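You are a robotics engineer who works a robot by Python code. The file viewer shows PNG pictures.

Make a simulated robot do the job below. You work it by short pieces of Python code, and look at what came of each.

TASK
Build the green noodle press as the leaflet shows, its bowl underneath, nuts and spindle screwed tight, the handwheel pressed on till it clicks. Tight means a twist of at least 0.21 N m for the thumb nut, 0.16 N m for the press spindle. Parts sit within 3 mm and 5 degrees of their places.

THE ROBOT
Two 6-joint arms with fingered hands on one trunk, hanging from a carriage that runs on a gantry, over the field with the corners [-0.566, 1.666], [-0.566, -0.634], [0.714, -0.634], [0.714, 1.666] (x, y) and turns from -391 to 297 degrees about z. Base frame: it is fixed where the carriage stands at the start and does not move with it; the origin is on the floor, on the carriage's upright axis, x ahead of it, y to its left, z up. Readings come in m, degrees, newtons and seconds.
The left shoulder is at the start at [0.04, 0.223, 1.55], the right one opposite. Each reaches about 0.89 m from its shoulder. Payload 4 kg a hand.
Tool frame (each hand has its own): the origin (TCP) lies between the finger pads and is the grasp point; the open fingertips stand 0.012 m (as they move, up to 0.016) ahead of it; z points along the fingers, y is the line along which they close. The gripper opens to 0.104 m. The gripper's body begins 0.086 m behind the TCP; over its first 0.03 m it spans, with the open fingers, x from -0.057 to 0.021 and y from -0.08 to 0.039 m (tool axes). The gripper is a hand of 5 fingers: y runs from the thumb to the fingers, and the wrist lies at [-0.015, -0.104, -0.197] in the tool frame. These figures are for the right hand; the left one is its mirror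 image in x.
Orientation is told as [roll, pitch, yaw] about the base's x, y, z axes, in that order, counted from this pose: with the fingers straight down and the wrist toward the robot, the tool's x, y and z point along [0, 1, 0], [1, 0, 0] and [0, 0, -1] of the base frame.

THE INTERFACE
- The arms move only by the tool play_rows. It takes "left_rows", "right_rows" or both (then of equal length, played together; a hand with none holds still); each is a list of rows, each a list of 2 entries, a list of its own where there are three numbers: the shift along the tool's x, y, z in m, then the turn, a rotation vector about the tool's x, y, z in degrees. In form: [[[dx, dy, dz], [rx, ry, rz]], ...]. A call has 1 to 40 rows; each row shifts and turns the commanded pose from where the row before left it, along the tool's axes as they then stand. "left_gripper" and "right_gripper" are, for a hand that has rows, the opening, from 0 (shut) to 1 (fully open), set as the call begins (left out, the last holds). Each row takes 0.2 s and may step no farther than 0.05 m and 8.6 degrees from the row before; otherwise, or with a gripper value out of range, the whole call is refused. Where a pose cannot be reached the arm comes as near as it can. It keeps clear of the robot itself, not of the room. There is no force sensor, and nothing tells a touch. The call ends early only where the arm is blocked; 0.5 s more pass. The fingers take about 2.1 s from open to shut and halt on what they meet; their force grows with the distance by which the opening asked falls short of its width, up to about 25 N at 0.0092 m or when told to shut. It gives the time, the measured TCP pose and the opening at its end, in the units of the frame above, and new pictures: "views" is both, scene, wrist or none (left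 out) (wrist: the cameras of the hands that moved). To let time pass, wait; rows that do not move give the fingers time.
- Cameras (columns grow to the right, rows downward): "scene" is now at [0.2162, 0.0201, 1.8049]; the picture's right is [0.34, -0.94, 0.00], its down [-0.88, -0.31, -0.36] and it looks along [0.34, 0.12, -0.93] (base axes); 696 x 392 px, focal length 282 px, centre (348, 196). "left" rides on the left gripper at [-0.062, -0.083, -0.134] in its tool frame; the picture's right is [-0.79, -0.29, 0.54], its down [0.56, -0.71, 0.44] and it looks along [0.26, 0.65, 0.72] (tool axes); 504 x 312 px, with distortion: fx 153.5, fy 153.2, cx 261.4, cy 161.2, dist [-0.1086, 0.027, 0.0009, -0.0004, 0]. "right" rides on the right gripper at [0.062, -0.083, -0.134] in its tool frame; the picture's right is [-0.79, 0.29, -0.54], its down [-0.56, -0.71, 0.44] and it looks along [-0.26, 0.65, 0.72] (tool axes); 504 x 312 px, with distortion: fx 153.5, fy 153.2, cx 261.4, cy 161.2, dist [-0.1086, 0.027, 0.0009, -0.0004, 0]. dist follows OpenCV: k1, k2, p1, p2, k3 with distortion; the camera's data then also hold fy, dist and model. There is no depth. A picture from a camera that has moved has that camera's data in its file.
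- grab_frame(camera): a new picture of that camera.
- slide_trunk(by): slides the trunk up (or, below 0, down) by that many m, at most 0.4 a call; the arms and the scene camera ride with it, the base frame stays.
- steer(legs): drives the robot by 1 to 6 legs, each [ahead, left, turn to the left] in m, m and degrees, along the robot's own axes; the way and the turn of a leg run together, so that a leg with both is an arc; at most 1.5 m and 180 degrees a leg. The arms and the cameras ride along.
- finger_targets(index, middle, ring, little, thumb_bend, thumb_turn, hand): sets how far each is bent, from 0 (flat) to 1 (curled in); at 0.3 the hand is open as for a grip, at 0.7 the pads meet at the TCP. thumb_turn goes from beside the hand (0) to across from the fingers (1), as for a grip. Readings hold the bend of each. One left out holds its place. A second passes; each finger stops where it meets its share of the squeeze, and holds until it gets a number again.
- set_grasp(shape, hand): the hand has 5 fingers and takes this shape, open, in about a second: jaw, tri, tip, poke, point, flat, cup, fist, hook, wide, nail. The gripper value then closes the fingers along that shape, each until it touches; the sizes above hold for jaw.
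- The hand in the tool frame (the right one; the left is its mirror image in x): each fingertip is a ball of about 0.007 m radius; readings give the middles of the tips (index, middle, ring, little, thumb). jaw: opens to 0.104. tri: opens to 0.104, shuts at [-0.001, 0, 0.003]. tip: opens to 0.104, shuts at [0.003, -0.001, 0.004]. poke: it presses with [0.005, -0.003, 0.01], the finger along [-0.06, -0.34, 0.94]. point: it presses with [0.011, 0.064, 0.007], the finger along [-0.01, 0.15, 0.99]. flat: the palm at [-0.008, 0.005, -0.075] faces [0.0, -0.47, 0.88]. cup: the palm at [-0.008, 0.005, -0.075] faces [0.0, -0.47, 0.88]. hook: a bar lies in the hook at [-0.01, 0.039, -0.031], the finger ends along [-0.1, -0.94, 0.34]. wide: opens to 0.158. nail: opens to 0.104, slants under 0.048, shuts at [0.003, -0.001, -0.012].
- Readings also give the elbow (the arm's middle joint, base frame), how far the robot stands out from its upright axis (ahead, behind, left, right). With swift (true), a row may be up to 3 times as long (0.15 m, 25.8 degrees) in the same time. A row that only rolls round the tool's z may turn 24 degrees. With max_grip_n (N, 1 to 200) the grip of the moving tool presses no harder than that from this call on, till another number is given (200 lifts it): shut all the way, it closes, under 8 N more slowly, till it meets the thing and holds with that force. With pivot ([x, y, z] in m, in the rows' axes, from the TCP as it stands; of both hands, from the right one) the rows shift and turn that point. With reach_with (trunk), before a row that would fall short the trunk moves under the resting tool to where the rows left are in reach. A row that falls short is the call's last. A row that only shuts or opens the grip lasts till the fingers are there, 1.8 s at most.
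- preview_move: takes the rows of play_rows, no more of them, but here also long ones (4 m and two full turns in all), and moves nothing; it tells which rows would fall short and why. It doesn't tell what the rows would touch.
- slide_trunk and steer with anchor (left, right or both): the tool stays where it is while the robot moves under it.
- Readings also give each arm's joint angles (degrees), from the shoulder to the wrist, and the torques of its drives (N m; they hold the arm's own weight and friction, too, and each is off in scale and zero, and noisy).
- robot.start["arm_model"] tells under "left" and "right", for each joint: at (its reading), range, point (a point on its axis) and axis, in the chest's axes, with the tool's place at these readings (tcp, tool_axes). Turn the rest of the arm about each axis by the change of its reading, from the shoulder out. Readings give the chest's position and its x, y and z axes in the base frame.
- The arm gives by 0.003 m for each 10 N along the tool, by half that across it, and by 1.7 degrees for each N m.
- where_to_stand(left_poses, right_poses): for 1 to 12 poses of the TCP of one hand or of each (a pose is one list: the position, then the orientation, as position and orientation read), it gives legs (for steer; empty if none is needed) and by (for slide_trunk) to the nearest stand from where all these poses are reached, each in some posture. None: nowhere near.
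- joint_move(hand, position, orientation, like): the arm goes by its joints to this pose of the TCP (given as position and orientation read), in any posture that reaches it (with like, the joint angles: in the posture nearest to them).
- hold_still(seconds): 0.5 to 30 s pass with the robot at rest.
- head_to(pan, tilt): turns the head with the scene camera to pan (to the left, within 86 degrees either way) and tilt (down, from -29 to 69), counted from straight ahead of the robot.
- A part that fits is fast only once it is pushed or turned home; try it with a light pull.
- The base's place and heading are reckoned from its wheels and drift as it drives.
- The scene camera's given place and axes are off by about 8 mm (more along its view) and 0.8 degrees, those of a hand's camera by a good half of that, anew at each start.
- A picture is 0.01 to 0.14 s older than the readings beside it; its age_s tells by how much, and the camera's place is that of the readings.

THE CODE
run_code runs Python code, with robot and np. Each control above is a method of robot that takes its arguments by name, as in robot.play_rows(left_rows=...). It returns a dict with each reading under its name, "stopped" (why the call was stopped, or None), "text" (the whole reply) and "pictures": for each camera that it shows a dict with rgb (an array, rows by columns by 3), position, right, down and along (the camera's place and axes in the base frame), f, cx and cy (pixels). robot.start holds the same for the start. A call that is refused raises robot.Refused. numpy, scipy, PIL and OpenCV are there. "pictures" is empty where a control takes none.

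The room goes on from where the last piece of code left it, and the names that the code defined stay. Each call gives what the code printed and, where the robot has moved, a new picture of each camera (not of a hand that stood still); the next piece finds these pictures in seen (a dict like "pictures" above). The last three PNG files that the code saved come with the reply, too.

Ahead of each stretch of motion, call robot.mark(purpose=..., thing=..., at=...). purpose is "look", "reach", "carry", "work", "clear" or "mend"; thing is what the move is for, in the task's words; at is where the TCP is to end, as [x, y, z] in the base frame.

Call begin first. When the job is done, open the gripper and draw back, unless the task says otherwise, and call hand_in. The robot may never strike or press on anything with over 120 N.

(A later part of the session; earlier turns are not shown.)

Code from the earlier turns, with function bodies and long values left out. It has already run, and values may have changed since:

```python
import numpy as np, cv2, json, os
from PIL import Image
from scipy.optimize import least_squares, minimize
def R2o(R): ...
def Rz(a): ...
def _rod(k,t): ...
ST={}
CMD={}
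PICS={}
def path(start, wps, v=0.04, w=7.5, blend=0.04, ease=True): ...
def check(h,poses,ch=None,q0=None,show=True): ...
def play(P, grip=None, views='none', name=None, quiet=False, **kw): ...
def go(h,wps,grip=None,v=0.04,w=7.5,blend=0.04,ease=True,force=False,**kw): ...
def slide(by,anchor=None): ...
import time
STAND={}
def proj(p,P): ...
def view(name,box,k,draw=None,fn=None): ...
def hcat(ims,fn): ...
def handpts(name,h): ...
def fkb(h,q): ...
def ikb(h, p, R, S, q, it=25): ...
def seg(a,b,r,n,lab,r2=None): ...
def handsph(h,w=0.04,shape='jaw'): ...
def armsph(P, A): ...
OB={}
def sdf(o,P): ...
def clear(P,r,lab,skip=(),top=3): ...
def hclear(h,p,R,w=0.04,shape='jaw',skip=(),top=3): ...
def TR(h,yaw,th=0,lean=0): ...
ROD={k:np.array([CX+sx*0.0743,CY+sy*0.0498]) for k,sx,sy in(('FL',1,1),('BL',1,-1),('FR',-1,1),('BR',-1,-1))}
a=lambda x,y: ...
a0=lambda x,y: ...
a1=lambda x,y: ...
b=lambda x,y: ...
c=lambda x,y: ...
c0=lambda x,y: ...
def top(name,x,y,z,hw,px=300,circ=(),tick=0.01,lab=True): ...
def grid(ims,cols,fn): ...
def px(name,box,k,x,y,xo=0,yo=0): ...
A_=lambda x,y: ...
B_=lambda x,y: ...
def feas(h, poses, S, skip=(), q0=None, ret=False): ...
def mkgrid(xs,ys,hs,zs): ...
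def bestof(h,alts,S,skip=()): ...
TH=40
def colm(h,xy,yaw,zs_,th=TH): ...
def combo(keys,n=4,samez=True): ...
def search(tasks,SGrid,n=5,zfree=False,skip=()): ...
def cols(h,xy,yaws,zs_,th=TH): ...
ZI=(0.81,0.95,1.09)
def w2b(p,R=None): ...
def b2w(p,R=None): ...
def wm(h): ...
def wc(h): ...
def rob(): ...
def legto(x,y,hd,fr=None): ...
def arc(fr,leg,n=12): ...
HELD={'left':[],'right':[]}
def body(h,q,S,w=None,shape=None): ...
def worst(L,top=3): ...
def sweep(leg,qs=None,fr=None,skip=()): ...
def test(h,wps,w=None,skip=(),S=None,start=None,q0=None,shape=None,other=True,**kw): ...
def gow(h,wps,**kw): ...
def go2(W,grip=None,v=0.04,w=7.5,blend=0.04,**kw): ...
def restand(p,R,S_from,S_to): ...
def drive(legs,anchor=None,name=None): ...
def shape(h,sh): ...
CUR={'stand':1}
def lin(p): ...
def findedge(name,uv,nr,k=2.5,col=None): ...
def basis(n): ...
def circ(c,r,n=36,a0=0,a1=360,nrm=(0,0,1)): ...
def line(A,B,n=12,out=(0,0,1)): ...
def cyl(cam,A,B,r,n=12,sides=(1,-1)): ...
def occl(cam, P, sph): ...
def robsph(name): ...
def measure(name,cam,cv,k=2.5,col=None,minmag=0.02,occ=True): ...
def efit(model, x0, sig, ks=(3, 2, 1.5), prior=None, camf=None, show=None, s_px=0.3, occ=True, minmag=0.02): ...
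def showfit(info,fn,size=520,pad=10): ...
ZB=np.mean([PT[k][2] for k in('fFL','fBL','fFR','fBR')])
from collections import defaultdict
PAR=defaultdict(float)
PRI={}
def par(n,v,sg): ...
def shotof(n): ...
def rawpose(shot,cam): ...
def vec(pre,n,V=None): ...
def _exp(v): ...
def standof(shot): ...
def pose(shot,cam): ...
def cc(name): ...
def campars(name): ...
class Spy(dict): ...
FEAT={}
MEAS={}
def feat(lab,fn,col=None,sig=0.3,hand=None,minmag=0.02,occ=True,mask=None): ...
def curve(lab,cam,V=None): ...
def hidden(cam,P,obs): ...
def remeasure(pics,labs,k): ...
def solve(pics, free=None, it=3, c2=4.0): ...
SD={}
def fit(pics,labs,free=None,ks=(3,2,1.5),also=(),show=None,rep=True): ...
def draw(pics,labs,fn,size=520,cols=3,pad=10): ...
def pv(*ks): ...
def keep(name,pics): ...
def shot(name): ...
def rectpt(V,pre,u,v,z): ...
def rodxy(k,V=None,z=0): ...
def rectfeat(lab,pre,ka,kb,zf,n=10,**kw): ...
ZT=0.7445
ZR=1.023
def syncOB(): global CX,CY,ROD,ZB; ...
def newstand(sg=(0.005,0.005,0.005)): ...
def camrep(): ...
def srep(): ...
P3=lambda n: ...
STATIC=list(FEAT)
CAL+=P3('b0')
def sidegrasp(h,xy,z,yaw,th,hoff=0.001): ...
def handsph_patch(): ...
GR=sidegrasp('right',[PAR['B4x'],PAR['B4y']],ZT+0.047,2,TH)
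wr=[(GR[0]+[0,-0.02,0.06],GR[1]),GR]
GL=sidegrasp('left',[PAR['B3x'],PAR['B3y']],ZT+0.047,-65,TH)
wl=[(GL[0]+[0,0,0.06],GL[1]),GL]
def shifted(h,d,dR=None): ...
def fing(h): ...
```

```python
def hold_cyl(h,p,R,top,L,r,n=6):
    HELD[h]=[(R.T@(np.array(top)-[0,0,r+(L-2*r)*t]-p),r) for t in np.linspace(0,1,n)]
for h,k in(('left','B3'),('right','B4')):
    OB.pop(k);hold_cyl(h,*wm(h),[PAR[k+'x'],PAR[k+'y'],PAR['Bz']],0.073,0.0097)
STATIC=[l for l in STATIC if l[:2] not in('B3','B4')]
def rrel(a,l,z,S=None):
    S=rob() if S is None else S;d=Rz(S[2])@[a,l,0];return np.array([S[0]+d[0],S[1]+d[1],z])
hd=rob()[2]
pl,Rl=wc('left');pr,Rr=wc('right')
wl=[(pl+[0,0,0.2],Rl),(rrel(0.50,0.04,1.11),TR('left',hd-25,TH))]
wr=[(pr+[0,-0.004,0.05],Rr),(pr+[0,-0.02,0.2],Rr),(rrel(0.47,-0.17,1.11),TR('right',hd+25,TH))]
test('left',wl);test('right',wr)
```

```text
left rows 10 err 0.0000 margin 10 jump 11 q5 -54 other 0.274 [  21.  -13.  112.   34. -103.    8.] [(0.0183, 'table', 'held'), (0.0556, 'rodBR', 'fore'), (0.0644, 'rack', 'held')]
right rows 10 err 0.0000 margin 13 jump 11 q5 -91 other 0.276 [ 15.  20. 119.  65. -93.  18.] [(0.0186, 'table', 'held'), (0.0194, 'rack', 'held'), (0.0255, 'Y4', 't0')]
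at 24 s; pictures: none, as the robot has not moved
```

```python
wl=[(pl+[0,0,0.2],Rl),(rrel(0.51,0.055,1.11),TR('left',hd-20,TH))]
robot.mark(purpose="carry",thing="black spacers",at=[float(v) for v in wr[-1][0]])
go2({'left':wl,'right':wr},v=0.035);shot('b3');fing('left');fing('right')
def boxof(name,P,m):
    uv=proj(cc(name),P);return (int(uv[:,0].min()-m),int(uv[:,1].min()-m),int(uv[:,0].max()+m),int(uv[:,1].max()+m))
def zoom(name,P,size=450,m=15,draw=None):
    b=boxof(name,P,m);return view(name,b,size/max(b[2]-b[0],b[3]-b[1]),draw)
ims=[]
for h in('left','right'):
    p,R=pose('b3',h);Q=np.array([p+[0,0,0.026],p-[0,0,0.047]])
    ims+=[zoom(n,Q,draw=[([Q[0]],(255,0,255)),([Q[1]],(255,0,255))]) for n in P3('b3')]
grid(ims,3,'a.png')
```

```text
left t 27.2 p [ 0.4746 -0.1445  1.1097] o [-40.1   0.4 -71.1] w 0.0096 | off mm [ 0.7  0.9 -0.3] deg [0.35 0.22 0.09]
right t 27.2 p [ 0.2756 -0.2552  1.1089] o [ 40.1   0.3 -26.4] w 0.0101 | off mm [ 2.1  0.  -1.1] deg [ 0.22  0.22 -0.21]
left w 0.0096 bend [0.67, 0.67, 1.0, 1.0, 0.64, 1.0] tips [[-6.3, 9.3, 4.9], [10.0, 12.4, 4.5], [-0.5, -16.7, 3.7]]
right w 0.0101 bend [0.67, 0.69, 1.0, 1.0, 0.63, 1.0] tips [[6.0, 11.6, 3.4], [-9.4, 8.8, 3.9], [1.0, -16.8, 3.0]]
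at 27 s; pictures: scene, right, left, a.png
```

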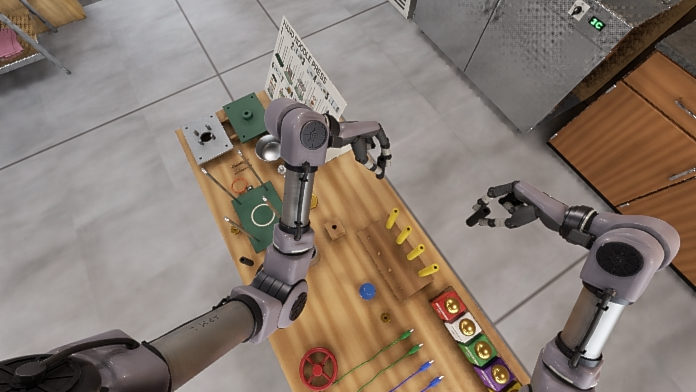

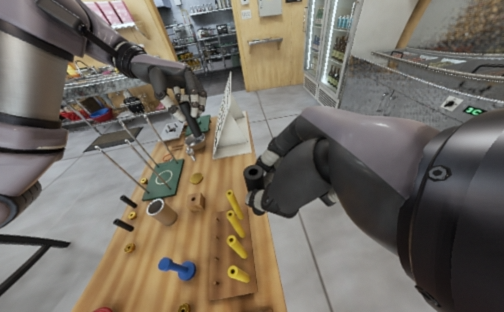

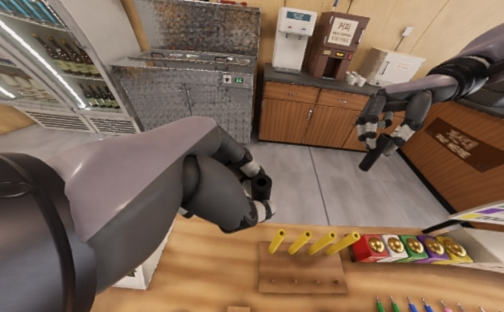

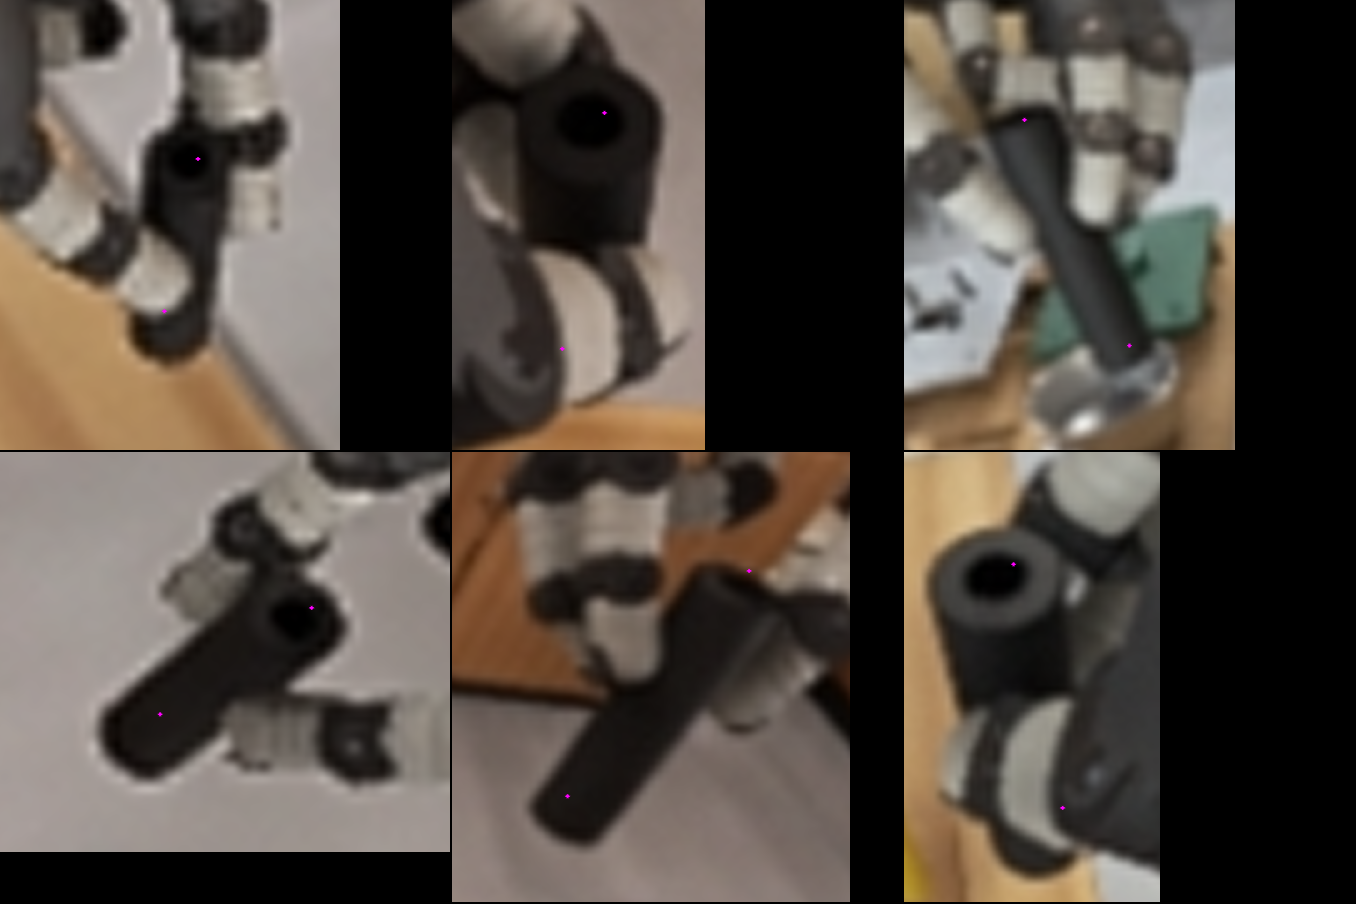

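```python
lib=r'''
NOM={}
def heldinit(tag,h,p,R,origin,Robj=np.eye(3),sp=0.004,sa=0.1):
    NOM[tag]=(h,R.T@(np.array(origin)-p),R.T@Robj)
    for i in range(6): par('%s:%d'%(tag,i),0,sp if i<3 else sa)
def heldT(tag,V=None):
    h,t,Rn=NOM[tag];v=vec(tag+':',6,V);return t+Rn@v[:3],Rn@_exp(v[3:])
def heldW(tag,V,T):
    t,Ro=heldT(tag,V);return T[0]+T[1]@t,T[1]@Ro
def farhalf(cam,cv): return ((cam['position']-cv[0])*cv[2]).sum(1)<0
def nearhalf(cam,cv): return ((cam['position']-cv[0])*cv[2]).sum(1)>0
def heldcyl(tag,kr,kL,kh,col=(1,1,1),hcol=(1,1,1),u0=0.036):
    h=NOM[tag][0]
    def F(f):
        def fn(V,cam,T):
            o,R=heldW(tag,V,T);return f(V,cam,o,R[:,2])
        return fn
    feat(tag+'.up',F(lambda V,c,o,z:cyl(c,o-z*0.002,o-z*0.014,V[kr],4)),col,hand=h,occ=False,minmag=0.03)
    feat(tag+'.lo',F(lambda V,c,o,z:cyl(c,o-z*u0,o-z*(V[kL]-0.002),V[kr],9)),col,hand=h,occ=False,minmag=0.03)
    feat(tag+'.top',F(lambda V,c,o,z:circ(o,V[kr],16,nrm=z)),col,hand=h,occ=False,mask=farhalf,minmag=0.03)
    feat(tag+'.bot',F(lambda V,c,o,z:circ(o-z*V[kL],V[kr],16,nrm=z)),col,hand=h,occ=False,mask=nearhalf,minmag=0.03)
    feat(tag+'.h',F(lambda V,c,o,z:circ(o,V[kh],12,nrm=z)),hcol,hand=h,occ=False,minmag=0.008,sig=0.4,mask=lambda cam,cv:np.full(len(cv[0]),cam['cam'] in(h,'scene')))
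    return [tag+s_ for s_ in('.up','.lo','.top','.bot','.h')]
def heldrep(tag,shot=None,L=0):
    v=vec(tag+':',6);sd=vec(tag+':',6,defaultdict(float,SD));print(tag,'d',(v[:3]*1000).round(1),'rot',np.degrees(v[3:]).round(2),'sd',(sd[:3]*1000).round(2),np.degrees(sd[3:]).round(2))
def ptfit(tag,obs):
    # rough in-hand pose from picked points: obs=[(pic,local point,u,v)]
    h=NOM[tag][0];ks=['%s:%d'%(tag,i) for i in range(6)]
    def f(x):
        for k,v in zip(ks,x): PAR[k]=v
        r=[]
        for n,l,u,v in obs:
            o,R=heldW(tag,PAR,pose(shotof(n),h));r+=list(proj(cc(n),o+R@np.array(l))[0]-[u,v])
        return np.r_[r,x/[.01,.01,.01,.3,.3,.05]]
    o=least_squares(f,vec(tag+':',6),x_scale=0.001,diff_step=None);f(o.x);print(o.fun.round(1))
'''
open('lib9.py','w').write(lib); exec(lib)
par('BL',0.073,0.003)
for h,k in(('left','B3'),('right','B4')):
    heldinit('H'+k,h,*pose('b2',h),[PAR[k+'x'],PAR[k+'y'],PAR['Bz']]);PRI['H%s:5'%k]=(0,1e-4)
FB3=heldcyl('HB3','Br','BL','Bh');FB4=heldcyl('HB4','Br','BL','Bh')
def zpx(name,P,x,y,xo,yo,size=450,m=15):
    b=boxof(name,P,m);k=size/max(b[2]-b[0],b[3]-b[1]);return b[0]+(x-xo+.5)/k-.5,b[1]+(y-yo+.5)/k-.5
p,R=pose('b3','left');Q=np.array([p+[0,0,0.026],p-[0,0,0.047]])
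ptfit('HB3',[('b3_s',[0,0,0],*zpx('b3_s',Q,187,160,0,0)),('b3_s',[0,0,-.073],*zpx('b3_s',Q,168,326,0,0)),('b3_l',[0,0,0],*zpx('b3_l',Q,590,122,452,0)),('b3_r',[0,0,0],*zpx('b3_r',Q,1024,120,904,0)),('b3_r',[0,0,-.073],*zpx('b3_r',Q,1125,357,904,0))])
p,R=pose('b3','right');Q=np.array([p+[0,0,0.026],p-[0,0,0.047]])
ptfit('HB4',[('b3_s',[0,0,0],*zpx('b3_s',Q,297,618,0,452)),('b3_s',[0,0,-.073],*zpx('b3_s',Q,146,738,0,452)),('b3_r',[0,0,0],*zpx('b3_r',Q,995,575,904,452)),('b3_l',[0,0,0],*zpx('b3_l',Q,740,590,452,452)),('b3_l',[0,0,-.073],*zpx('b3_l',Q,570,818,452,452))])
heldrep('HB3');heldrep('HB4')
remeasure(P3('b3'),STATIC,2);CAL+=P3('b1')
fit(P3('b3'),FB3+FB4,also=CAL,ks=(2,1.5,1.2));heldrep('HB3');heldrep('HB4');pv('BL','Br','Bh');camrep()
draw(P3('b3'),FB3,'a.png',size=400);draw(P3('b3'),FB4,'b.png',size=400)
```

```text
[ 0.2 -0.3  0.   0.1  0.   0.1 -0.1  0.2 -0.  -0.2  0.   0.2 -0.1 -0.   0.2  0. ]
[-0.7 -0.3 -0.2 -0.4  0.3  0.3  0.2 -0.1  0.4 -0.2  0.  -0.1 -0.1  0.   0.1 -0. ]
HB3 d [ 0.5  1.6 -0.9] rot [-0.59  3.99  0.  ] sd [0. 0. 0.] [0. 0. 0.]
HB4 d [ 0.3 -1.  -1.3] rot [ 0.38  2.28 -0.  ] sd [0. 0. 0.] [0. 0. 0.]
b3_s 500 med 0.10 jit [-0.   0.1  0.6] [ 0.01 -0.01 -0.01]
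b3_l 169 med 0.09 jit [-0.9  0.1  0.1] [-0.05  0.03 -0.01]
b3_r 529 med 0.19 jit [ 0.1 -0.5 -0.1] [-0.09  0.03  0.15]
HB3 d [0.5 2.1 0.5] rot [-0.97  2.43  0.  ] sd [0.72 0.73 0.96] [0.17 0.15 0.01]
HB4 d [ 0.1 -1.1 -0.6] rot [ 0.78  2.14 -0.  ] sd [0.83 0.66 0.98] [0.16 0.15 0.01]
BL=0.0747(0.3) Br=0.0097(0.0) Bh=0.0047(0.1)
scene [ 1.1 -2.3  2.2] [-0.03 -0.42 -0.03] -0.0022 [0.7 0.9 1.3 0.5 0.5 0.9]
left [ 0.2 -2.1  6.5] [-0.26  0.33  0.19] -0.0031 [0.7 0.9 0.6 0.8 1.  1. ]
right [ 4.5  6.2 -0.8] [-0.7  -0.21  0.15] -0.0004 [0.7 1.  0.7 0.7 0.9 1. ]
at 27 s; pictures: a.png, b.png
```

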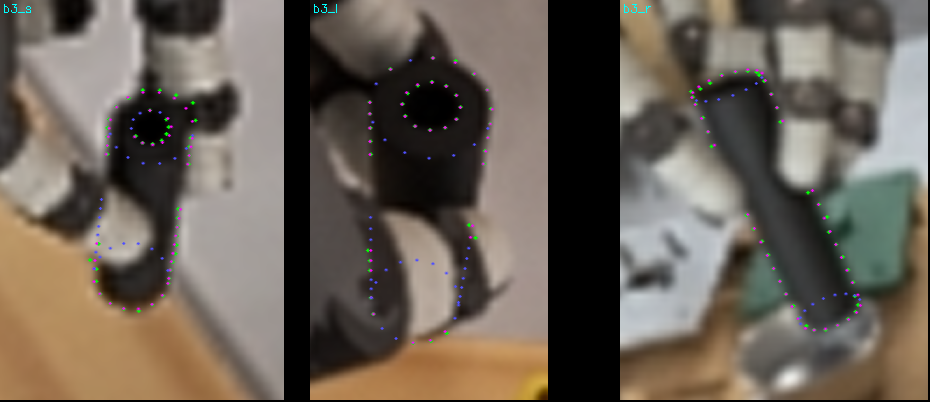

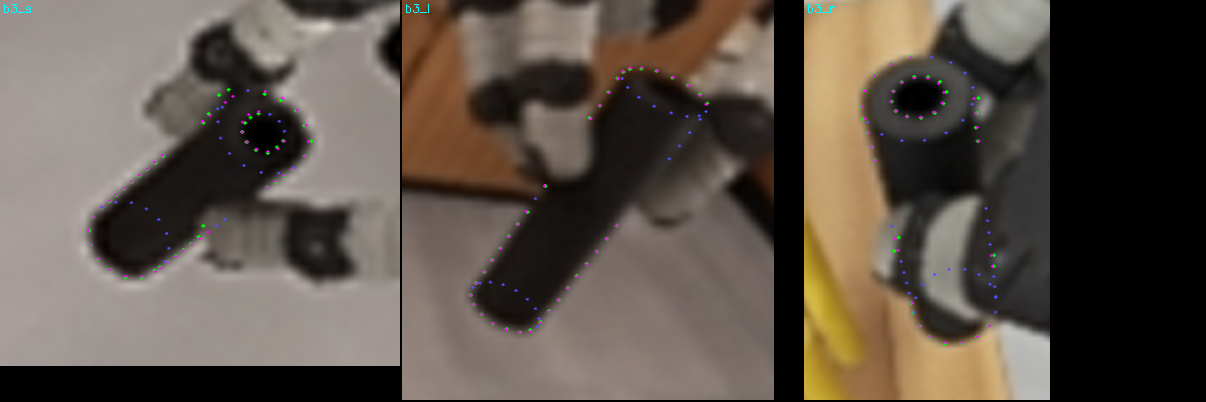

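```python
for k in (('b3_l','HB3.lo'),('b3_l','HB3.bot'),('b3_r','HB4.lo')): MEAS.pop(k,None)
CAL+=P3('b3');solve(CAL);heldrep('HB3');heldrep('HB4');ZT=0.743;syncOB()
def upright(tag,R):
    z=R@heldT(tag)[1][:,2];v=np.cross(z,[0,0,1.]);n=np.linalg.norm(v)
    return R if n<1e-9 else _rod(v/n,np.arctan2(n,z[2]))@R
def place(tag,local,world,R):
    R=upright(tag,R);t,Ro=heldT(tag);return np.array(world,float)-R@(t+Ro@np.array(local,float)),R
def onrod(tag,k,zbot,yaw,th=TH,L='BL'):
    return place(tag,[0,0,-PAR[L]],[*rodxy(k)[:2],zbot],TR(NOM[tag][0],yaw,th))
z0=rob()[3]
_=search({'B2':cols('right',[PAR['B2x'],PAR['B2y']],(-60,-45,-30),(0.79,0.95)),'BR':cols('right',ROD['BR'],(-30,-20,-10),ZI),'FR':cols('right',ROD['FR'],(-75,-65,-55),ZI)},mkgrid(np.arange(0.15,0.46,0.025),np.arange(0.55,0.76,0.025),[-20,-25,-30,-35,-40,-45,-50],[z0]),10)
```

```text
HB3 d [0.5 1.9 0.4] rot [-1.18  2.7   0.  ] sd [0.72 0.74 0.96] [0.2  0.25 0.01]
HB4 d [ 0.  -1.1 -0.5] rot [ 0.83  2.15 -0.  ] sd [0.83 0.66 0.98] [0.19 0.15 0.01]
[  0.2      0.65   -25.       1.4021] 20.5 [('B2', -30, 23), ('BR', -30, 20), ('FR', -55, 20)]
[  0.225    0.65   -30.       1.4021] 19.8 [('B2', -30, 23), ('BR', -30, 19), ('FR', -55, 20)]
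[  0.2      0.625  -25.       1.4021] 18.9 [('B2', -30, 20), ('BR', -30, 31), ('FR', -55, 18)]
[  0.175    0.625  -25.       1.4021] 18.1 [('B2', -30, 22), ('BR', -30, 22), ('FR', -55, 18)]
[  0.175    0.65   -20.       1.4021] 18.0 [('B2', -30, 23), ('BR', -30, 21), ('FR', -55, 18)]
[  0.175    0.625  -20.       1.4021] 18.0 [('B2', -30, 21), ('BR', -30, 31), ('FR', -55, 17)]
[  0.175    0.6    -20.       1.4021] 17.8 [('B2', -30, 18), ('BR', -30, 33), ('FR', -55, 17)]
[  0.15     0.625  -20.       1.4021] 17.4 [('B2', -30, 23), ('BR', -30, 22), ('FR', -55, 17)]
[  0.15     0.6    -20.       1.4021] 17.2 [('B2', -30, 20), ('BR', -30, 31), ('FR', -55, 17)]
[  0.2      0.675  -20.       1.4021] 17.1 [('B2', -30, 20), ('BR', -30, 17), ('FR', -55, 17)]
{'B2': 42, 'BR': 35, 'FR': 29}
at 27 s; pictures: none, as the robot has not moved
```

```python
SC=np.array([0.21,0.64,-26,rob()[3]]);leg=legto(*SC[:3]);print(leg);sweep(leg)
st_=restand(*wc('right'),rob(),SC);print(st_[0],restand(*wc('left'),rob(),SC)[0])
A=onrod('HB4','BR',ZR+0.012,-22);E=onrod('HB4','BR',ZB+0.002,-22)
q=test('right',[(A[0]+[-0.03,-0.01,0.025],A[1]),A],S=SC,start=st_)
HELD_=HELD['right'];HELD['right']=[]
q=test('right',[E],S=SC,start=A,q0=q,v=0.02,w=0.045);HELD['right']=HELD_
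print(hclear('right',*E,0.045,'tri',top=5))
```

```text
[-0.18769695976797612, 0.3947714904515892, 25.200000000000003]
sweep left [(0.0438, 'rodBR', 'held'), (0.0599, 'rodFR', 'held'), (0.0743, 'rodFL', 'f3')]
sweep right [(0.0378, 'leaf3', 'elb'), (0.0528, 'rodFR', 'held'), (0.0723, 'rodBR', 'f3')]
[0.5577 0.2812 1.11  ] [0.6923 0.4659 1.11  ]
right rows 7 err 0.0000 margin 26 jump 6 q5 -70 other 0.204 [ 19.  34.  99.  67. -72.  17.] [(0.0148, 'rodBR', 'held'), (0.0456, 'rodFR', 'held'), (0.1353, 'rodBL', 'held')]
right rows 16 err 0.0000 margin 29 jump 11 q5 -54 other 0.334 [ 33.  20.  31.  79. -54. -42.] [(0.0178, 'rodBR', 't4'), (0.0265, 'barrel', 'wrist'), (0.0348, 'base', 't1')]
[(0.0178, 'rodBR', 't4'), (0.0265, 'barrel', 'wrist'), (0.0348, 'base', 't1'), (0.0455, 'table', 'f3'), (0.0456, 'die', 'f3')]
at 27 s; pictures: none, as the robot has not moved
```

```python
robot.mark(purpose="carry",thing="black spacer",at=[float(v) for v in A[0]])
drive([leg]);newstand();shot('c0')
fit(P3('c0'),STATIC,free=lambda k:k.startswith('s:%d'%CUR['stand']) or k.startswith('j:c0'),ks=(3,2,1.3));srep();CAL+=P3('c0')
A=onrod('HB4','BR',ZR+0.012,-22)
test('right',[(A[0]+[-0.005,0.02,0.025],A[1]),A])
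gow('right',[(A[0]+[-0.005,0.02,0.025],A[1]),A],v=0.03);shot('c1');fing('right')
```

```text
left t 30.1 p [0.6933 0.4632 1.1096] o [-40.3   0.4 -46. ] w 0.0099 | off mm [0. 0. 0.] deg [0. 0. 0.]
right t 30.1 p [0.562  0.2778 1.1082] o [40.  -0.1 -1.1] w 0.0101 | off mm [0. 0. 0.] deg [0. 0. 0.]
robot [0.2143, 0.6345, -26.0] stand 3 []
c0_s 419 med 0.12 jit [ 0.3  0.1 -0.3] [-0.    0.    0.01]
c0_l 332 med 0.21 jit [-0.7 -0.8 -0.5] [ 0.07  0.02 -0.  ]
c0_r 67 med 0.15 jit [-0.1  0.4 -0.1] [ 0.02  0.02 -0.02]
stand 3 [-0.6 -1.5] -0.036
right rows 6 err 0.0000 margin 26 jump 6 q5 -72 other 0.202 [ 17.  34. 101.  67. -72.  18.] [(0.0148, 'rodBR', 'held'), (0.04, 'rodFR', 'held'), (0.1353, 'rodBL', 'held')]
right t 32.1 p [0.5838 0.1129 1.087 ] o [ 39.6  -1.8 -21.8] w 0.0089 | off mm [-1.1 -0.2  0.8] deg [0.23 0.18 0.16]
right w 0.0089 bend [0.66, 0.68, 1.0, 1.0, 0.64, 1.0] tips [[6.2, 11.0, 4.8], [-9.4, 8.8, 3.9], [1.0, -16.8, 3.0]]
at 32 s; pictures: scene, right, left
```

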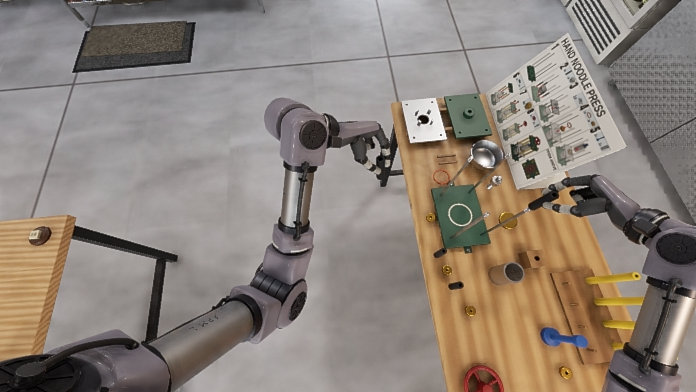

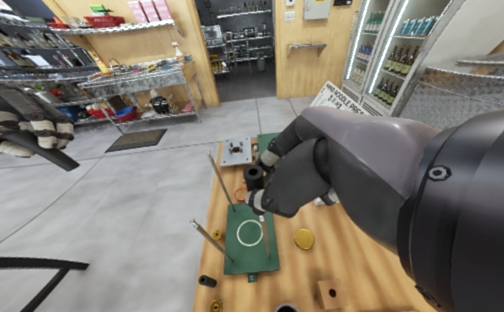

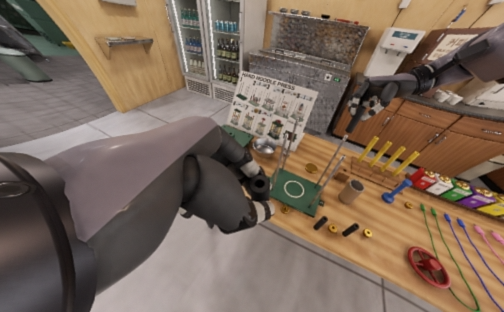

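```python
def offs(tag,shot_,k,L='BL'):
    o,R=heldW(tag,PAR,pose(shot_,NOM[tag][0]));b=o-R[:,2]*PAR[L];d=b-rodxy(k,z=ZR)
    print(tag,k,'bottom-tip mm',(d*1000).round(2),'tilt deg',np.degrees(R[:2,2]).round(2));return d,R
def own(shot_,tag,keepbot=False):
    n=shot_+'_'+NOM[tag][0][0]
    for s_ in('.lo',)+(() if keepbot else('.bot',)): MEAS.pop((n,tag+s_),None)
def refit(shot_,tags,keepbot=False,full=True,ks=(2,1.3)):
    labs=[l for t in tags for l in FEAT if l.startswith(t+'.')]
    for k in ks:
        remeasure(P3(shot_),STATIC+labs,k)
        for t in tags: own(shot_,t,keepbot)
        B=solve(P3(shot_)+[c_ for c_ in CAL if c_ not in P3(shot_)] if full else P3(shot_),None if full else (lambda k:k.startswith('j:'+shot_+':') or k.split(':')[0] in tags),it=2)
    for n in P3(shot_):
        r=np.concatenate([b[2]*FEAT[b[1]]['sig'] for b in B if b[0]==n]+[np.zeros(0)]);j=vec('j:%s:%s:'%(shot_,PICS[n]['cam']),6)
        if len(r): print(n,len(r),'med %.2f'%np.median(np.abs(r)),'jit',(j[:3]*1000).round(1),np.degrees(j[3:]).round(2))
    return labs
t0=time.time();refit('c1',['HB4'],True);print(time.time()-t0);heldrep('HB4');offs('HB4','c1','BR');camrep();pv('cx','cy','dx','dy','ca','rr')
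def tipview(shot_,k,tag=None,L='BL',fn='a.png',extra=()):
    T=rodxy(k,z=ZR);dr=[(circ(T,0.004,12)[0],(255,0,255))];Q=np.array([T+[0,0,0.035],T-[0,0,0.03]])
    if tag:
        o,R=heldW(tag,PAR,pose(shot_,NOM[tag][0]));dr.append((circ(o-R[:,2]*PAR[L],0.0097,16,nrm=R[:,2])[0],(0,255,0)))
    grid([zoom(n,Q,draw=dr,m=12) for n in P3(shot_)]+list(extra),4,fn)
T=rodxy('FR',z=ZR)
tipview('c1','BR','HB4',extra=[zoom('c1_r',np.array([T,T-[0,0,0.03]]),m=8,draw=[(circ(T,0.004,12)[0],(255,0,255))])])
```

```text
c1_s 506 med 0.11 jit [-0.   0.1 -0.4] [-0. -0.  0.]
c1_l 398 med 0.17 jit [-0.8 -0.9 -0.3] [ 0.08  0.04 -0.02]
c1_r 316 med 0.16 jit [ 1.2  0.5 -1.4] [-0.01 -0.08  0.05]
12.457450866699219
HB4 d [-0.3 -0.8 -1.5] rot [0.86 2.06 0.  ] sd [0.72 0.58 0.86] [0.13 0.12 0.01]
HB4 BR bottom-tip mm [ 1.07  1.07 10.67] tilt deg [ 0.01 -0.19]
scene [ 0.9 -1.7  2.9] [-0.02 -0.41 -0.01] -0.0029 [0.6 0.8 1.  0.4 0.5 0.9]
left [ 0.6 -1.7  6.9] [-0.29  0.34  0.21] -0.0027 [0.6 0.9 0.6 0.7 0.9 0.9]
right [ 4.1  7.3 -0.1] [-0.68 -0.19  0.16] -0.0007 [0.6 0.9 0.6 0.6 0.8 0.9]
cx=0.6588(0.5) cy=0.1649(0.6) dx=0.0749(0.1) dy=0.0499(0.1) ca=-0.0012(1.1) rr=0.0037(0.0)
at 32 s; pictures: a.png
```

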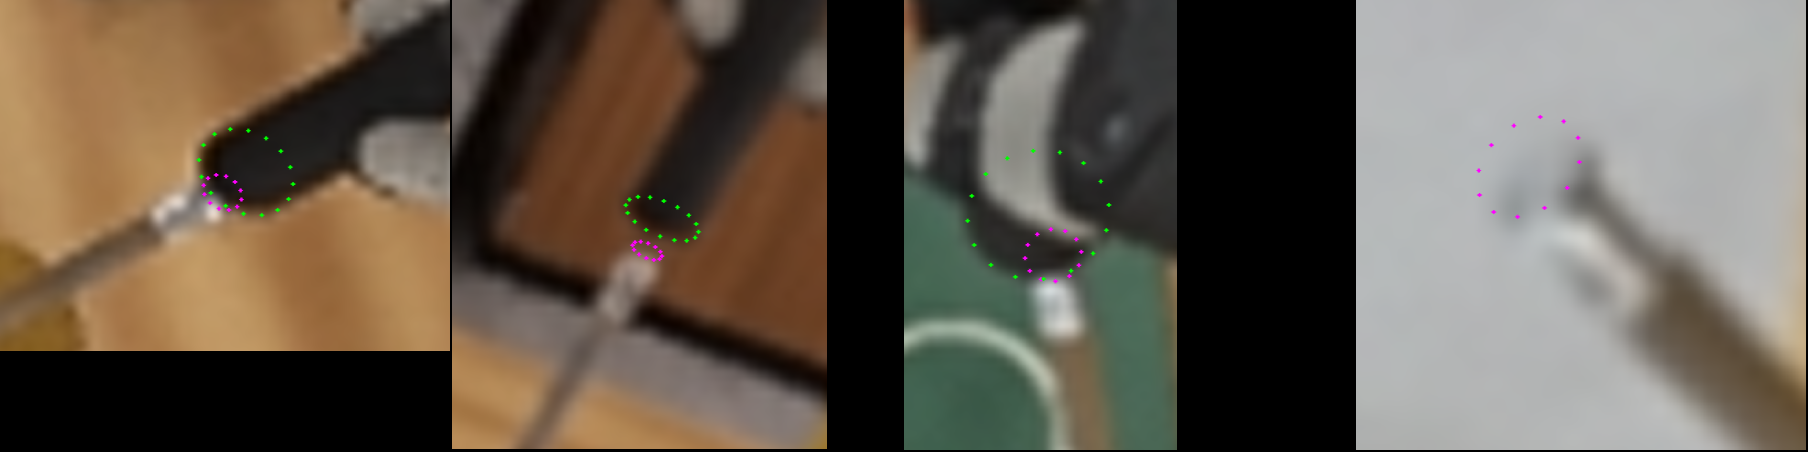

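```python
ZR=1.021
def rodview(name,k,z0=0.95,size=450,m=10):
    cam=cc(name);cv=cyl(cam,rodxy(k,z=z0),rodxy(k,z=ZR),0.004,8)
    return zoom(name,np.array([rodxy(k,z=z0),rodxy(k,z=ZR+0.01)]),size,m,[(cv[0],(255,0,255))])
grid([rodview('c1_r','BR',0.76,600),rodview('c1_r','BR',0.97,600),rodview('c1_r','FR',0.9,600),rodview('c1_r','FL',0.9,600),rodview('c1_l','BR',0.95,600)],5,'a.png')
```

```text
at 32 s; pictures: none, as the robot has not moved
```

View /workdir/runs/start0/a.png

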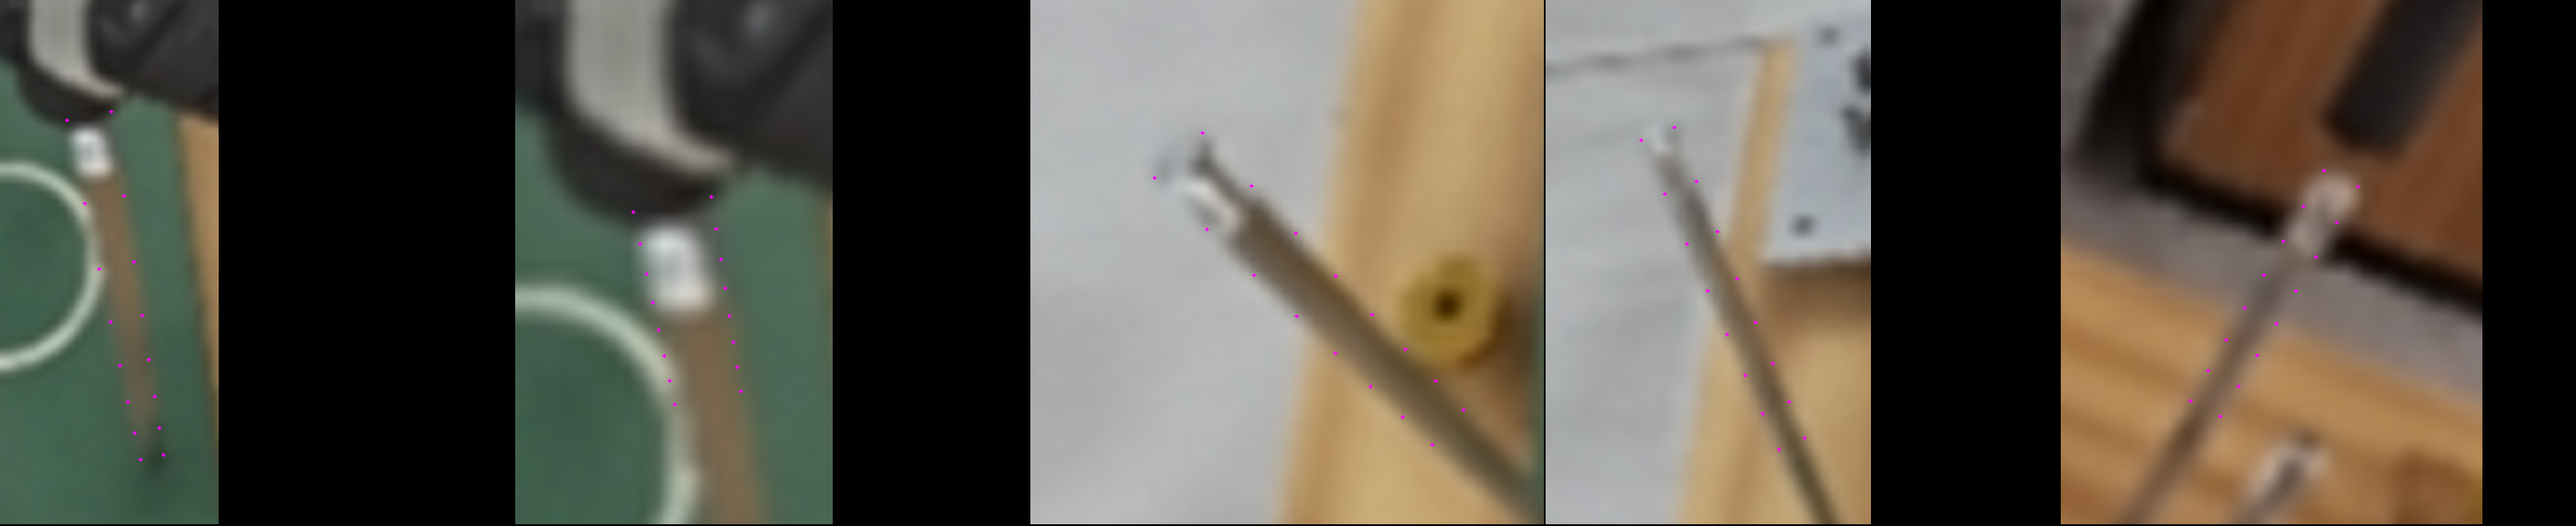

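```python
def grid(ims,cols,fn):
    ims=list(ims);rows=[]
    for i in range(0,len(ims),cols):
        r_=ims[i:i+cols];H=max(x.shape[0] for x in r_);rows.append(np.hstack([np.pad(x,((0,H+2-x.shape[0]),(0,2),(0,0))) for x in r_]))
    Wd=max(x.shape[1] for x in rows);im=Image.fromarray(np.vstack([np.pad(x,((0,0),(0,Wd-x.shape[1]),(0,0))) for x in rows]))
    if max(im.size)>1900: k=1900/max(im.size);im=im.resize((int(im.width*k),int(im.height*k)),Image.LANCZOS)
    im.save(fn)
def relpath(h,ds,**kw):
    # ds: list of world shifts (cumulative) or (shift,rotation)
    wps=[shifted(h,d) if len(d)==3 else shifted(h,d[0],d[1]) for d in ds];return wps
def rel(h,ds,**kw): return go(h,relpath(h,ds),**kw)
robot.mark(purpose="carry",thing="black spacer",at=[float(v) for v in onrod('HB4','BR',ZB,-22)[0]])
rel('right',[[-0.0011,-0.0011,-0.006],[-0.0011,-0.0011,-0.023]],v=0.006,blend=0);shot('c2');fing('right')
def samehand(a,b,h,box=(215,140,305,240),k=4):
    return [view(a+'_'+h[0],box,k),view(b+'_'+h[0],box,k)]
refit('c2',[],full=False);offs('HB4','c2','BR')
tipview('c2','BR','HB4',extra=samehand('c1','c2','right'))
```

```text
right t 33.5 p [0.5838 0.1119 1.0643] o [ 39.4  -1.8 -21.8] w 0.0089 | off mm [-0.  -0.1  1.1] deg [0.05 0.26 0.15]
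right w 0.0089 bend [0.66, 0.68, 1.0, 1.0, 0.64, 1.0] tips [[6.2, 11.0, 4.8], [-9.4, 8.8, 3.9], [1.0, -16.8, 3.0]]
c2_s 451 med 0.12 jit [ 0.   0.1 -0.2] [ 0.01 -0.01 -0.01]
c2_l 362 med 0.19 jit [-1.  -1.1 -0.1] [ 0.12  0.02 -0.01]
c2_r 290 med 0.16 jit [ 0.5  0.4 -0.8] [ 0.03 -0.11  0.09]
HB4 BR bottom-tip mm [ -0.57  -0.82 -10.49] tilt deg [ 0.01 -0.12]
at 34 s; pictures: scene, right, a.png
```

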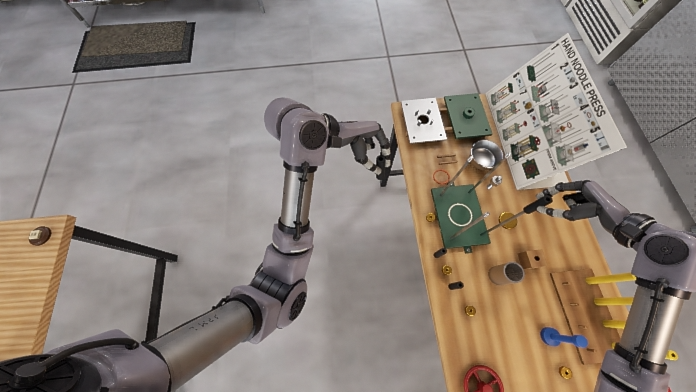

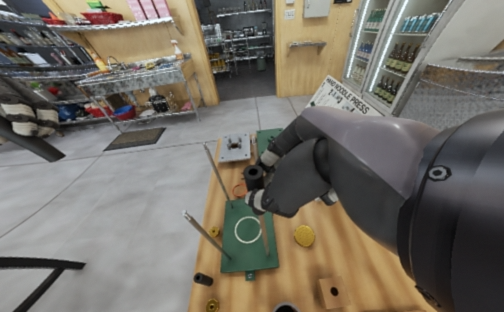

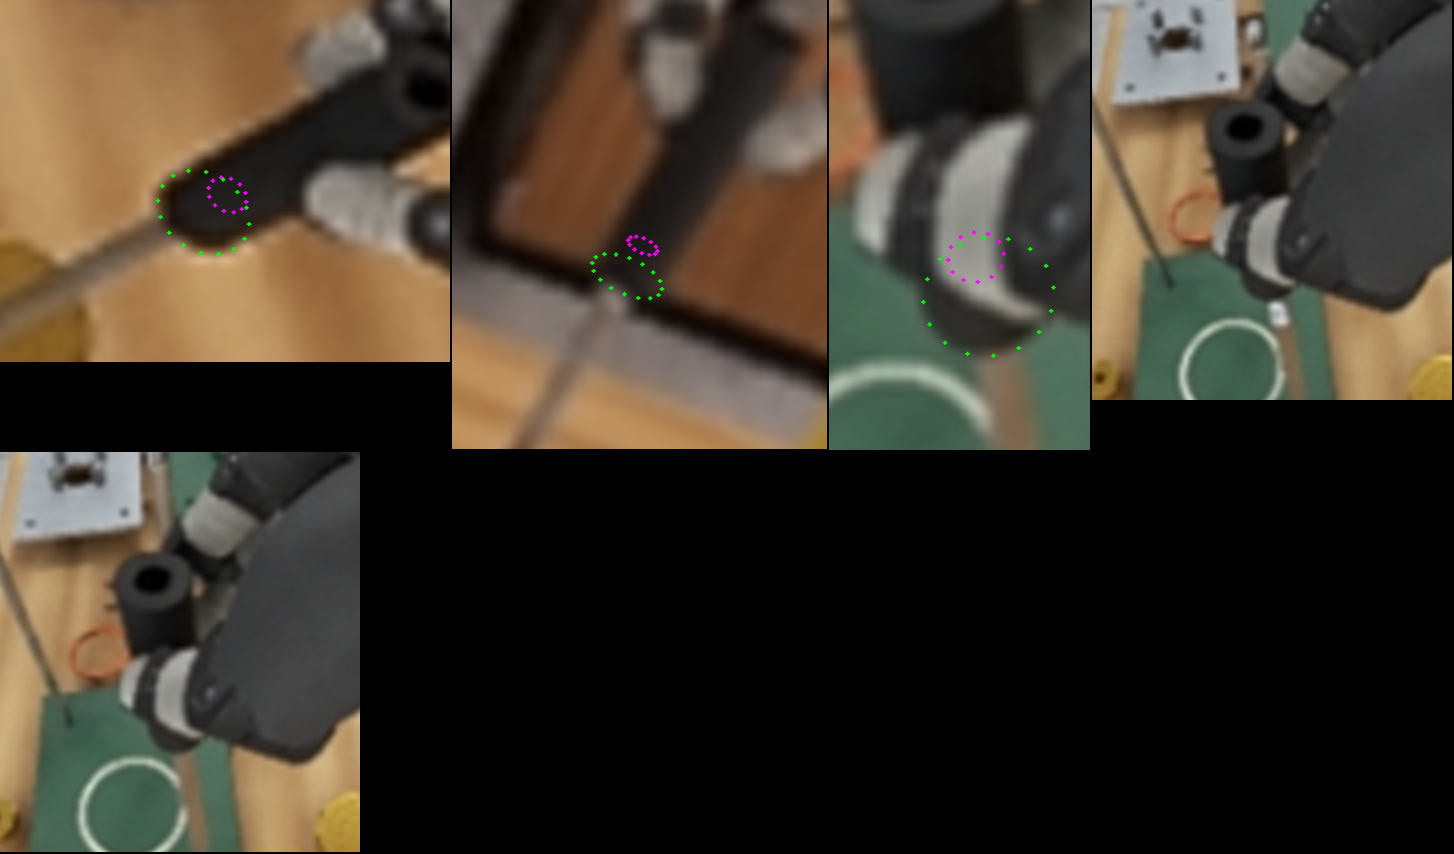

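```python
dz=ZB+0.0015-(ZR-0.0105)
rel('right',[[0.0004,0.0006,dz]],v=0.018);shot('c3');fing('right')
refit('c3',[],full=False);offs('HB4','c3','BR');print(ZB-ZR)
grid(samehand('c2','c3','right')+[zoom('c3_l',np.array([rodxy('BR',z=ZB),rodxy('BR',z=0.85)]),400,20),zoom('c3_s',np.array([rodxy('BR',z=ZB),rodxy('BR',z=0.85)]),400,25)],4,'a.png')
```

```text
right t 37.1 p [0.5842 0.1131 0.8122] o [ 39.6  -2.  -21.8] w 0.0096 | off mm [-0.   0.5  1.1] deg [ 0.16 -0.    0.16]
right w 0.0096 bend [0.66, 0.68, 1.0, 1.0, 0.63, 1.0] tips [[6.2, 11.0, 4.8], [-9.4, 8.8, 3.9], [1.0, -16.8, 3.0]]
c3_s 475 med 0.11 jit [ 0.2  0.2 -0.2] [ 0.  0. -0.]
c3_l 266 med 0.21 jit [-0.5 -0.5 -0.4] [0.03 0.08 0.01]
c3_r 255 med 0.30 jit [ 0.2  0.9 -0.5] [-0.02 -0.1   0.  ]
HB4 BR bottom-tip mm [  -0.35    1.04 -261.67] tilt deg [-0.17 -0.03]
-0.26406774843834147
at 37 s; pictures: scene, right, a.png
```

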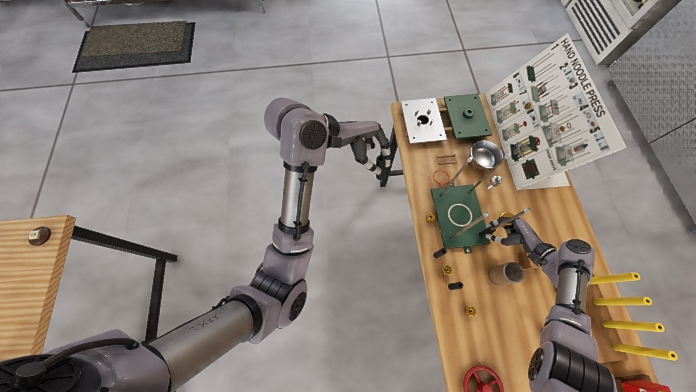

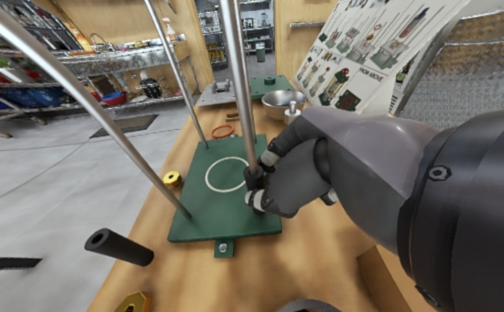

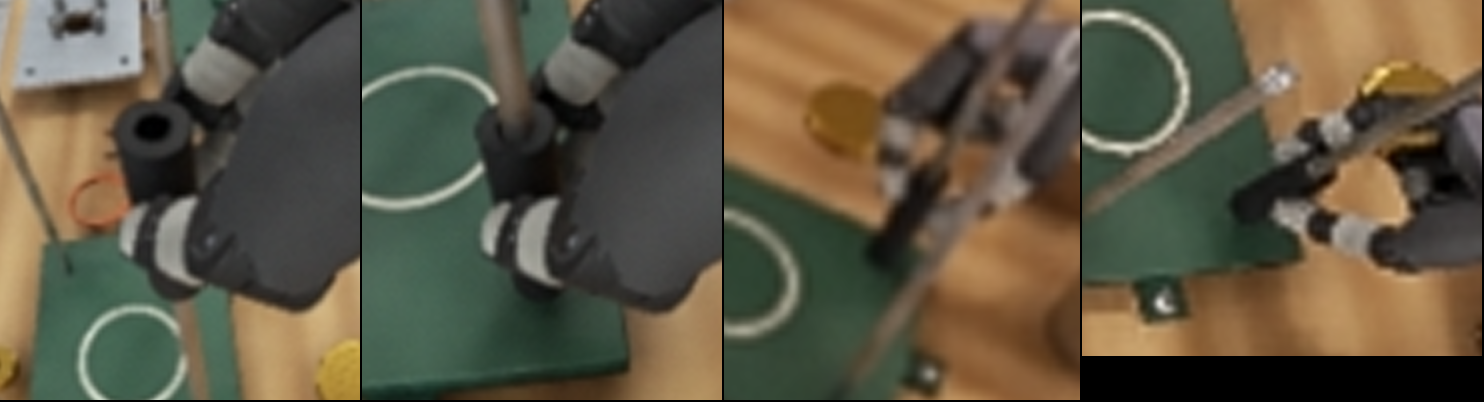

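```python
def sync_off(h,shot_):
    # commanded minus true pose (world), from the fitted shot
    p,R=pose(shot_,h);c_,C_=wc(h);return c_-p
HELD['right']=[];OB['SBR']=('c',*rodxy('BR')[:2],0.0097,ZB,ZB+0.0747)
p,R=wc('right');hh=R[:,2].copy();hh[2]=0;hh/=np.linalg.norm(hh)
G=sidegrasp('right',[PAR['B2x'],PAR['B2y']],ZT+0.047,-35,TH)
wr=[(p-hh*0.04+[0,0,0.025],R),(p-hh*0.04+[-0.05,0,0.10],R),(G[0]+[0.0,-0.03,0.11],G[1]),(G[0]+[0,0,0.05],G[1]),G]
test('right',wr,w=0.044,skip=('B2','SBR'));print(hclear('right',*G,0.044,'tri',skip=('B2',)),sync_off('right','c3'))
```

```text
right rows 12 err 0.0000 margin 34 jump 15 q5 -35 other 0.362 [-18.  17.  94.  61. -35.  -3.] [(0.0194, 'rodBR', 't0'), (0.0212, 'N2', 't1'), (0.0241, 'table', 'f3')]
[(0.0212, 'N2', 't1'), (0.0241, 'table', 'f3'), (0.0307, 'N3', 't3')] [ 0.0001 -0.0009 -0.0005]
at 37 s; pictures: none, as the robot has not moved
```

```python
def release_go(h,wps,grip,wait=2,down=0.0015,**kw):
    v=kw.pop('v',0.04);w=kw.pop('w',7.5);blend=kw.pop('blend',0.04)
    p0=shifted(h,[0,0,-down]);ps=[p0]*wait+path(p0,[w2b(p,R) for p,R in wps],v,w,blend)
    e,m,j,q=check(h,ps,show=False)
    if e>0.003 or j>35: print('NOT MOVED',e,m,j,q); raise RuntimeError('unreachable')
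    return play({h:ps},grip,**kw)
robot.mark(purpose="reach",thing="black spacer",at=[float(v) for v in G[0]])
release_go('right',wr,0.42,wait=3,v=0.03);shot('c4')
for i in '1234':
    feat('B%s.h'%i,lambda V,c,i=i:circ([V['B%sx'%i],V['B%sy'%i],V['Bz']],V['Bh'],12),(1,1,1),minmag=0.008,occ=False,mask=lambda cam,cv:np.full(len(cv[0]),np.linalg.norm(cam['position']-cv[0][0])<0.25))
STATIC+=['B1.h','B2.h']
refit('c4',[],full=False)
p,R=pose('c4','right');print((p-G[0])*1000)
grid([view('c4_r',(200,120,320,260),4,[(curve('B2.h',cc('c4_r'))[0],(255,0,255))]),zoom('c4_l',np.array([rodxy('BR',z=ZB),rodxy('BR',z=0.85)]),400,20)],4,'a.png')
```

```text
right t 41.2 p [0.4378 0.2446 0.7904] o [ 39.8   0.  -34.6] w 0.0441 | off mm [0.2 0.1 0.4] deg [-0.16  0.11  0.38]
c4_s 517 med 0.11 jit [ 0.1  0.2 -0.1] [ 0.   -0.01 -0.  ]
c4_l 330 med 0.18 jit [-0.7 -0.9 -0.3] [ 0.1   0.05 -0.01]
c4_r 305 med 0.28 jit [-0.3  1.5 -0.3] [-0.06 -0.12 -0.02]
[-0.5994  1.4814  0.5108]
at 41 s; pictures: scene, right, a.png
```

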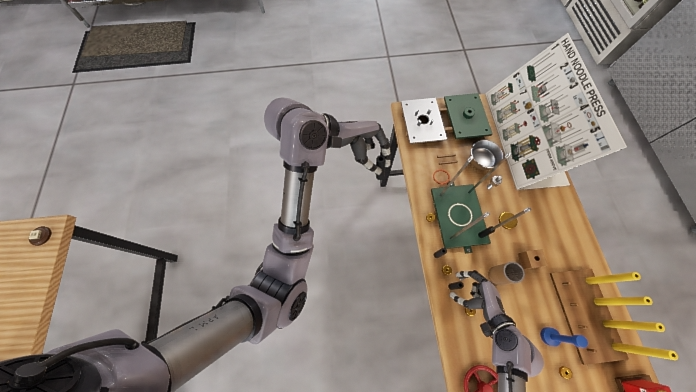

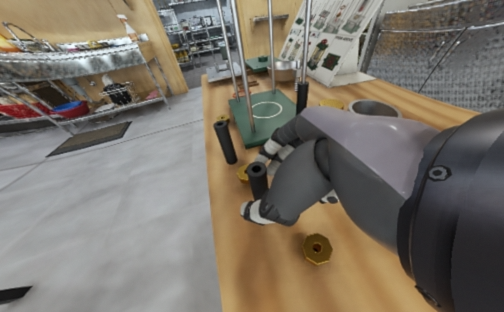

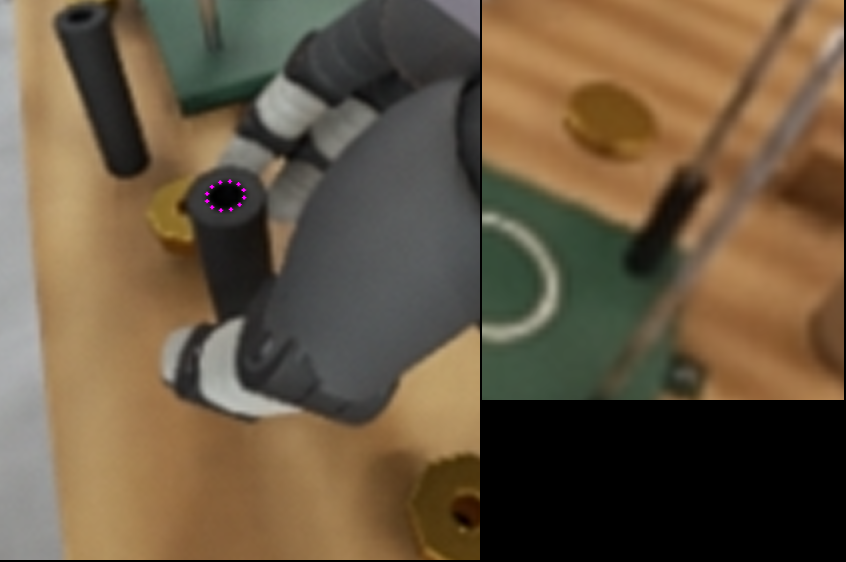

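```python
def heldcopy(tag,src,h=None):
    t,Ro=heldT(src);hs=NOM[src][0];h=h or hs
    if h!=hs: M=np.diag([-1,1,1.]);t=M@t;Ro=M@Ro@M
    NOM[tag]=(h,t,Ro)
    for i in range(6): par('%s:%d'%(tag,i),0,0.003 if i<3 else (0.06 if i<5 else 1e-4))
def heldsph(tag,L,r,n=6):
    t,Ro=heldT(tag);HELD[NOM[tag][0]]=[(t-Ro[:,2]*(r+(L-2*r)*u),r) for u in np.linspace(0,1,n)]
def gone(k):
    global STATIC
    OB.pop(k,None);STATIC=[l for l in STATIC if l.split('.')[0]!=k]
robot.mark(purpose="reach",thing="black spacer",at=[float(v) for v in G[0]])
play({'right':[shifted('right',[0.0004,-0.001,0])]*5},grip=0,max_grip_n=10);fing('right')
gone('B2');heldcopy('HB2','HB4');heldsph('HB2',0.0747,0.0097);heldcyl('HB2','Br','BL','Bh')
A=onrod('HB2','FR',ZR+0.012,-58);E=onrod('HB2','FR',ZB,-58);p,R=wc('right')
wr=[(p+[0,0,0.06],R),(A[0]+[-0.075,0.02,0.02],A[1]),(A[0]+[-0.01,0,0.02],A[1]),A]
q=test('right',wr);HELD_=HELD['right'];HELD['right']=[];test('right',[E],start=A,q0=q,w=0.045,v=0.02);HELD['right']=HELD_
```

```text
right t 42.7 p [0.438  0.2436 0.7896] o [ 39.8   0.1 -34.6] w 0.0125 | off mm [-0.   0.1 -0.4] deg [-0.11  0.2   0.38]
right w 0.0125 bend [0.64, 0.65, 0.95, 0.96, 0.64, 1.0] tips [[6.6, 12.9, 5.2], [-9.8, 13.5, 4.3], [-0.1, -17.2, 3.7]]
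right rows 12 err 0.0000 margin 5 jump 11 q5 -36 other 0.239 [  3.  -2. 126.   4. -76.  45.] [(0.01, 'rodFR', 'held'), (0.0141, 'table', 'held'), (0.0258, 'N2', 'held')]
right rows 16 err 0.0000 margin 19 jump 4 q5 -25 other 0.233 [ -2.  -1.  80.  12. -25.  36.] [(0.0172, 'B1', 't4'), (0.0178, 'rodFR', 't4'), (0.0277, 'SBR', 'f1')]
at 43 s; pictures: scene, right
```

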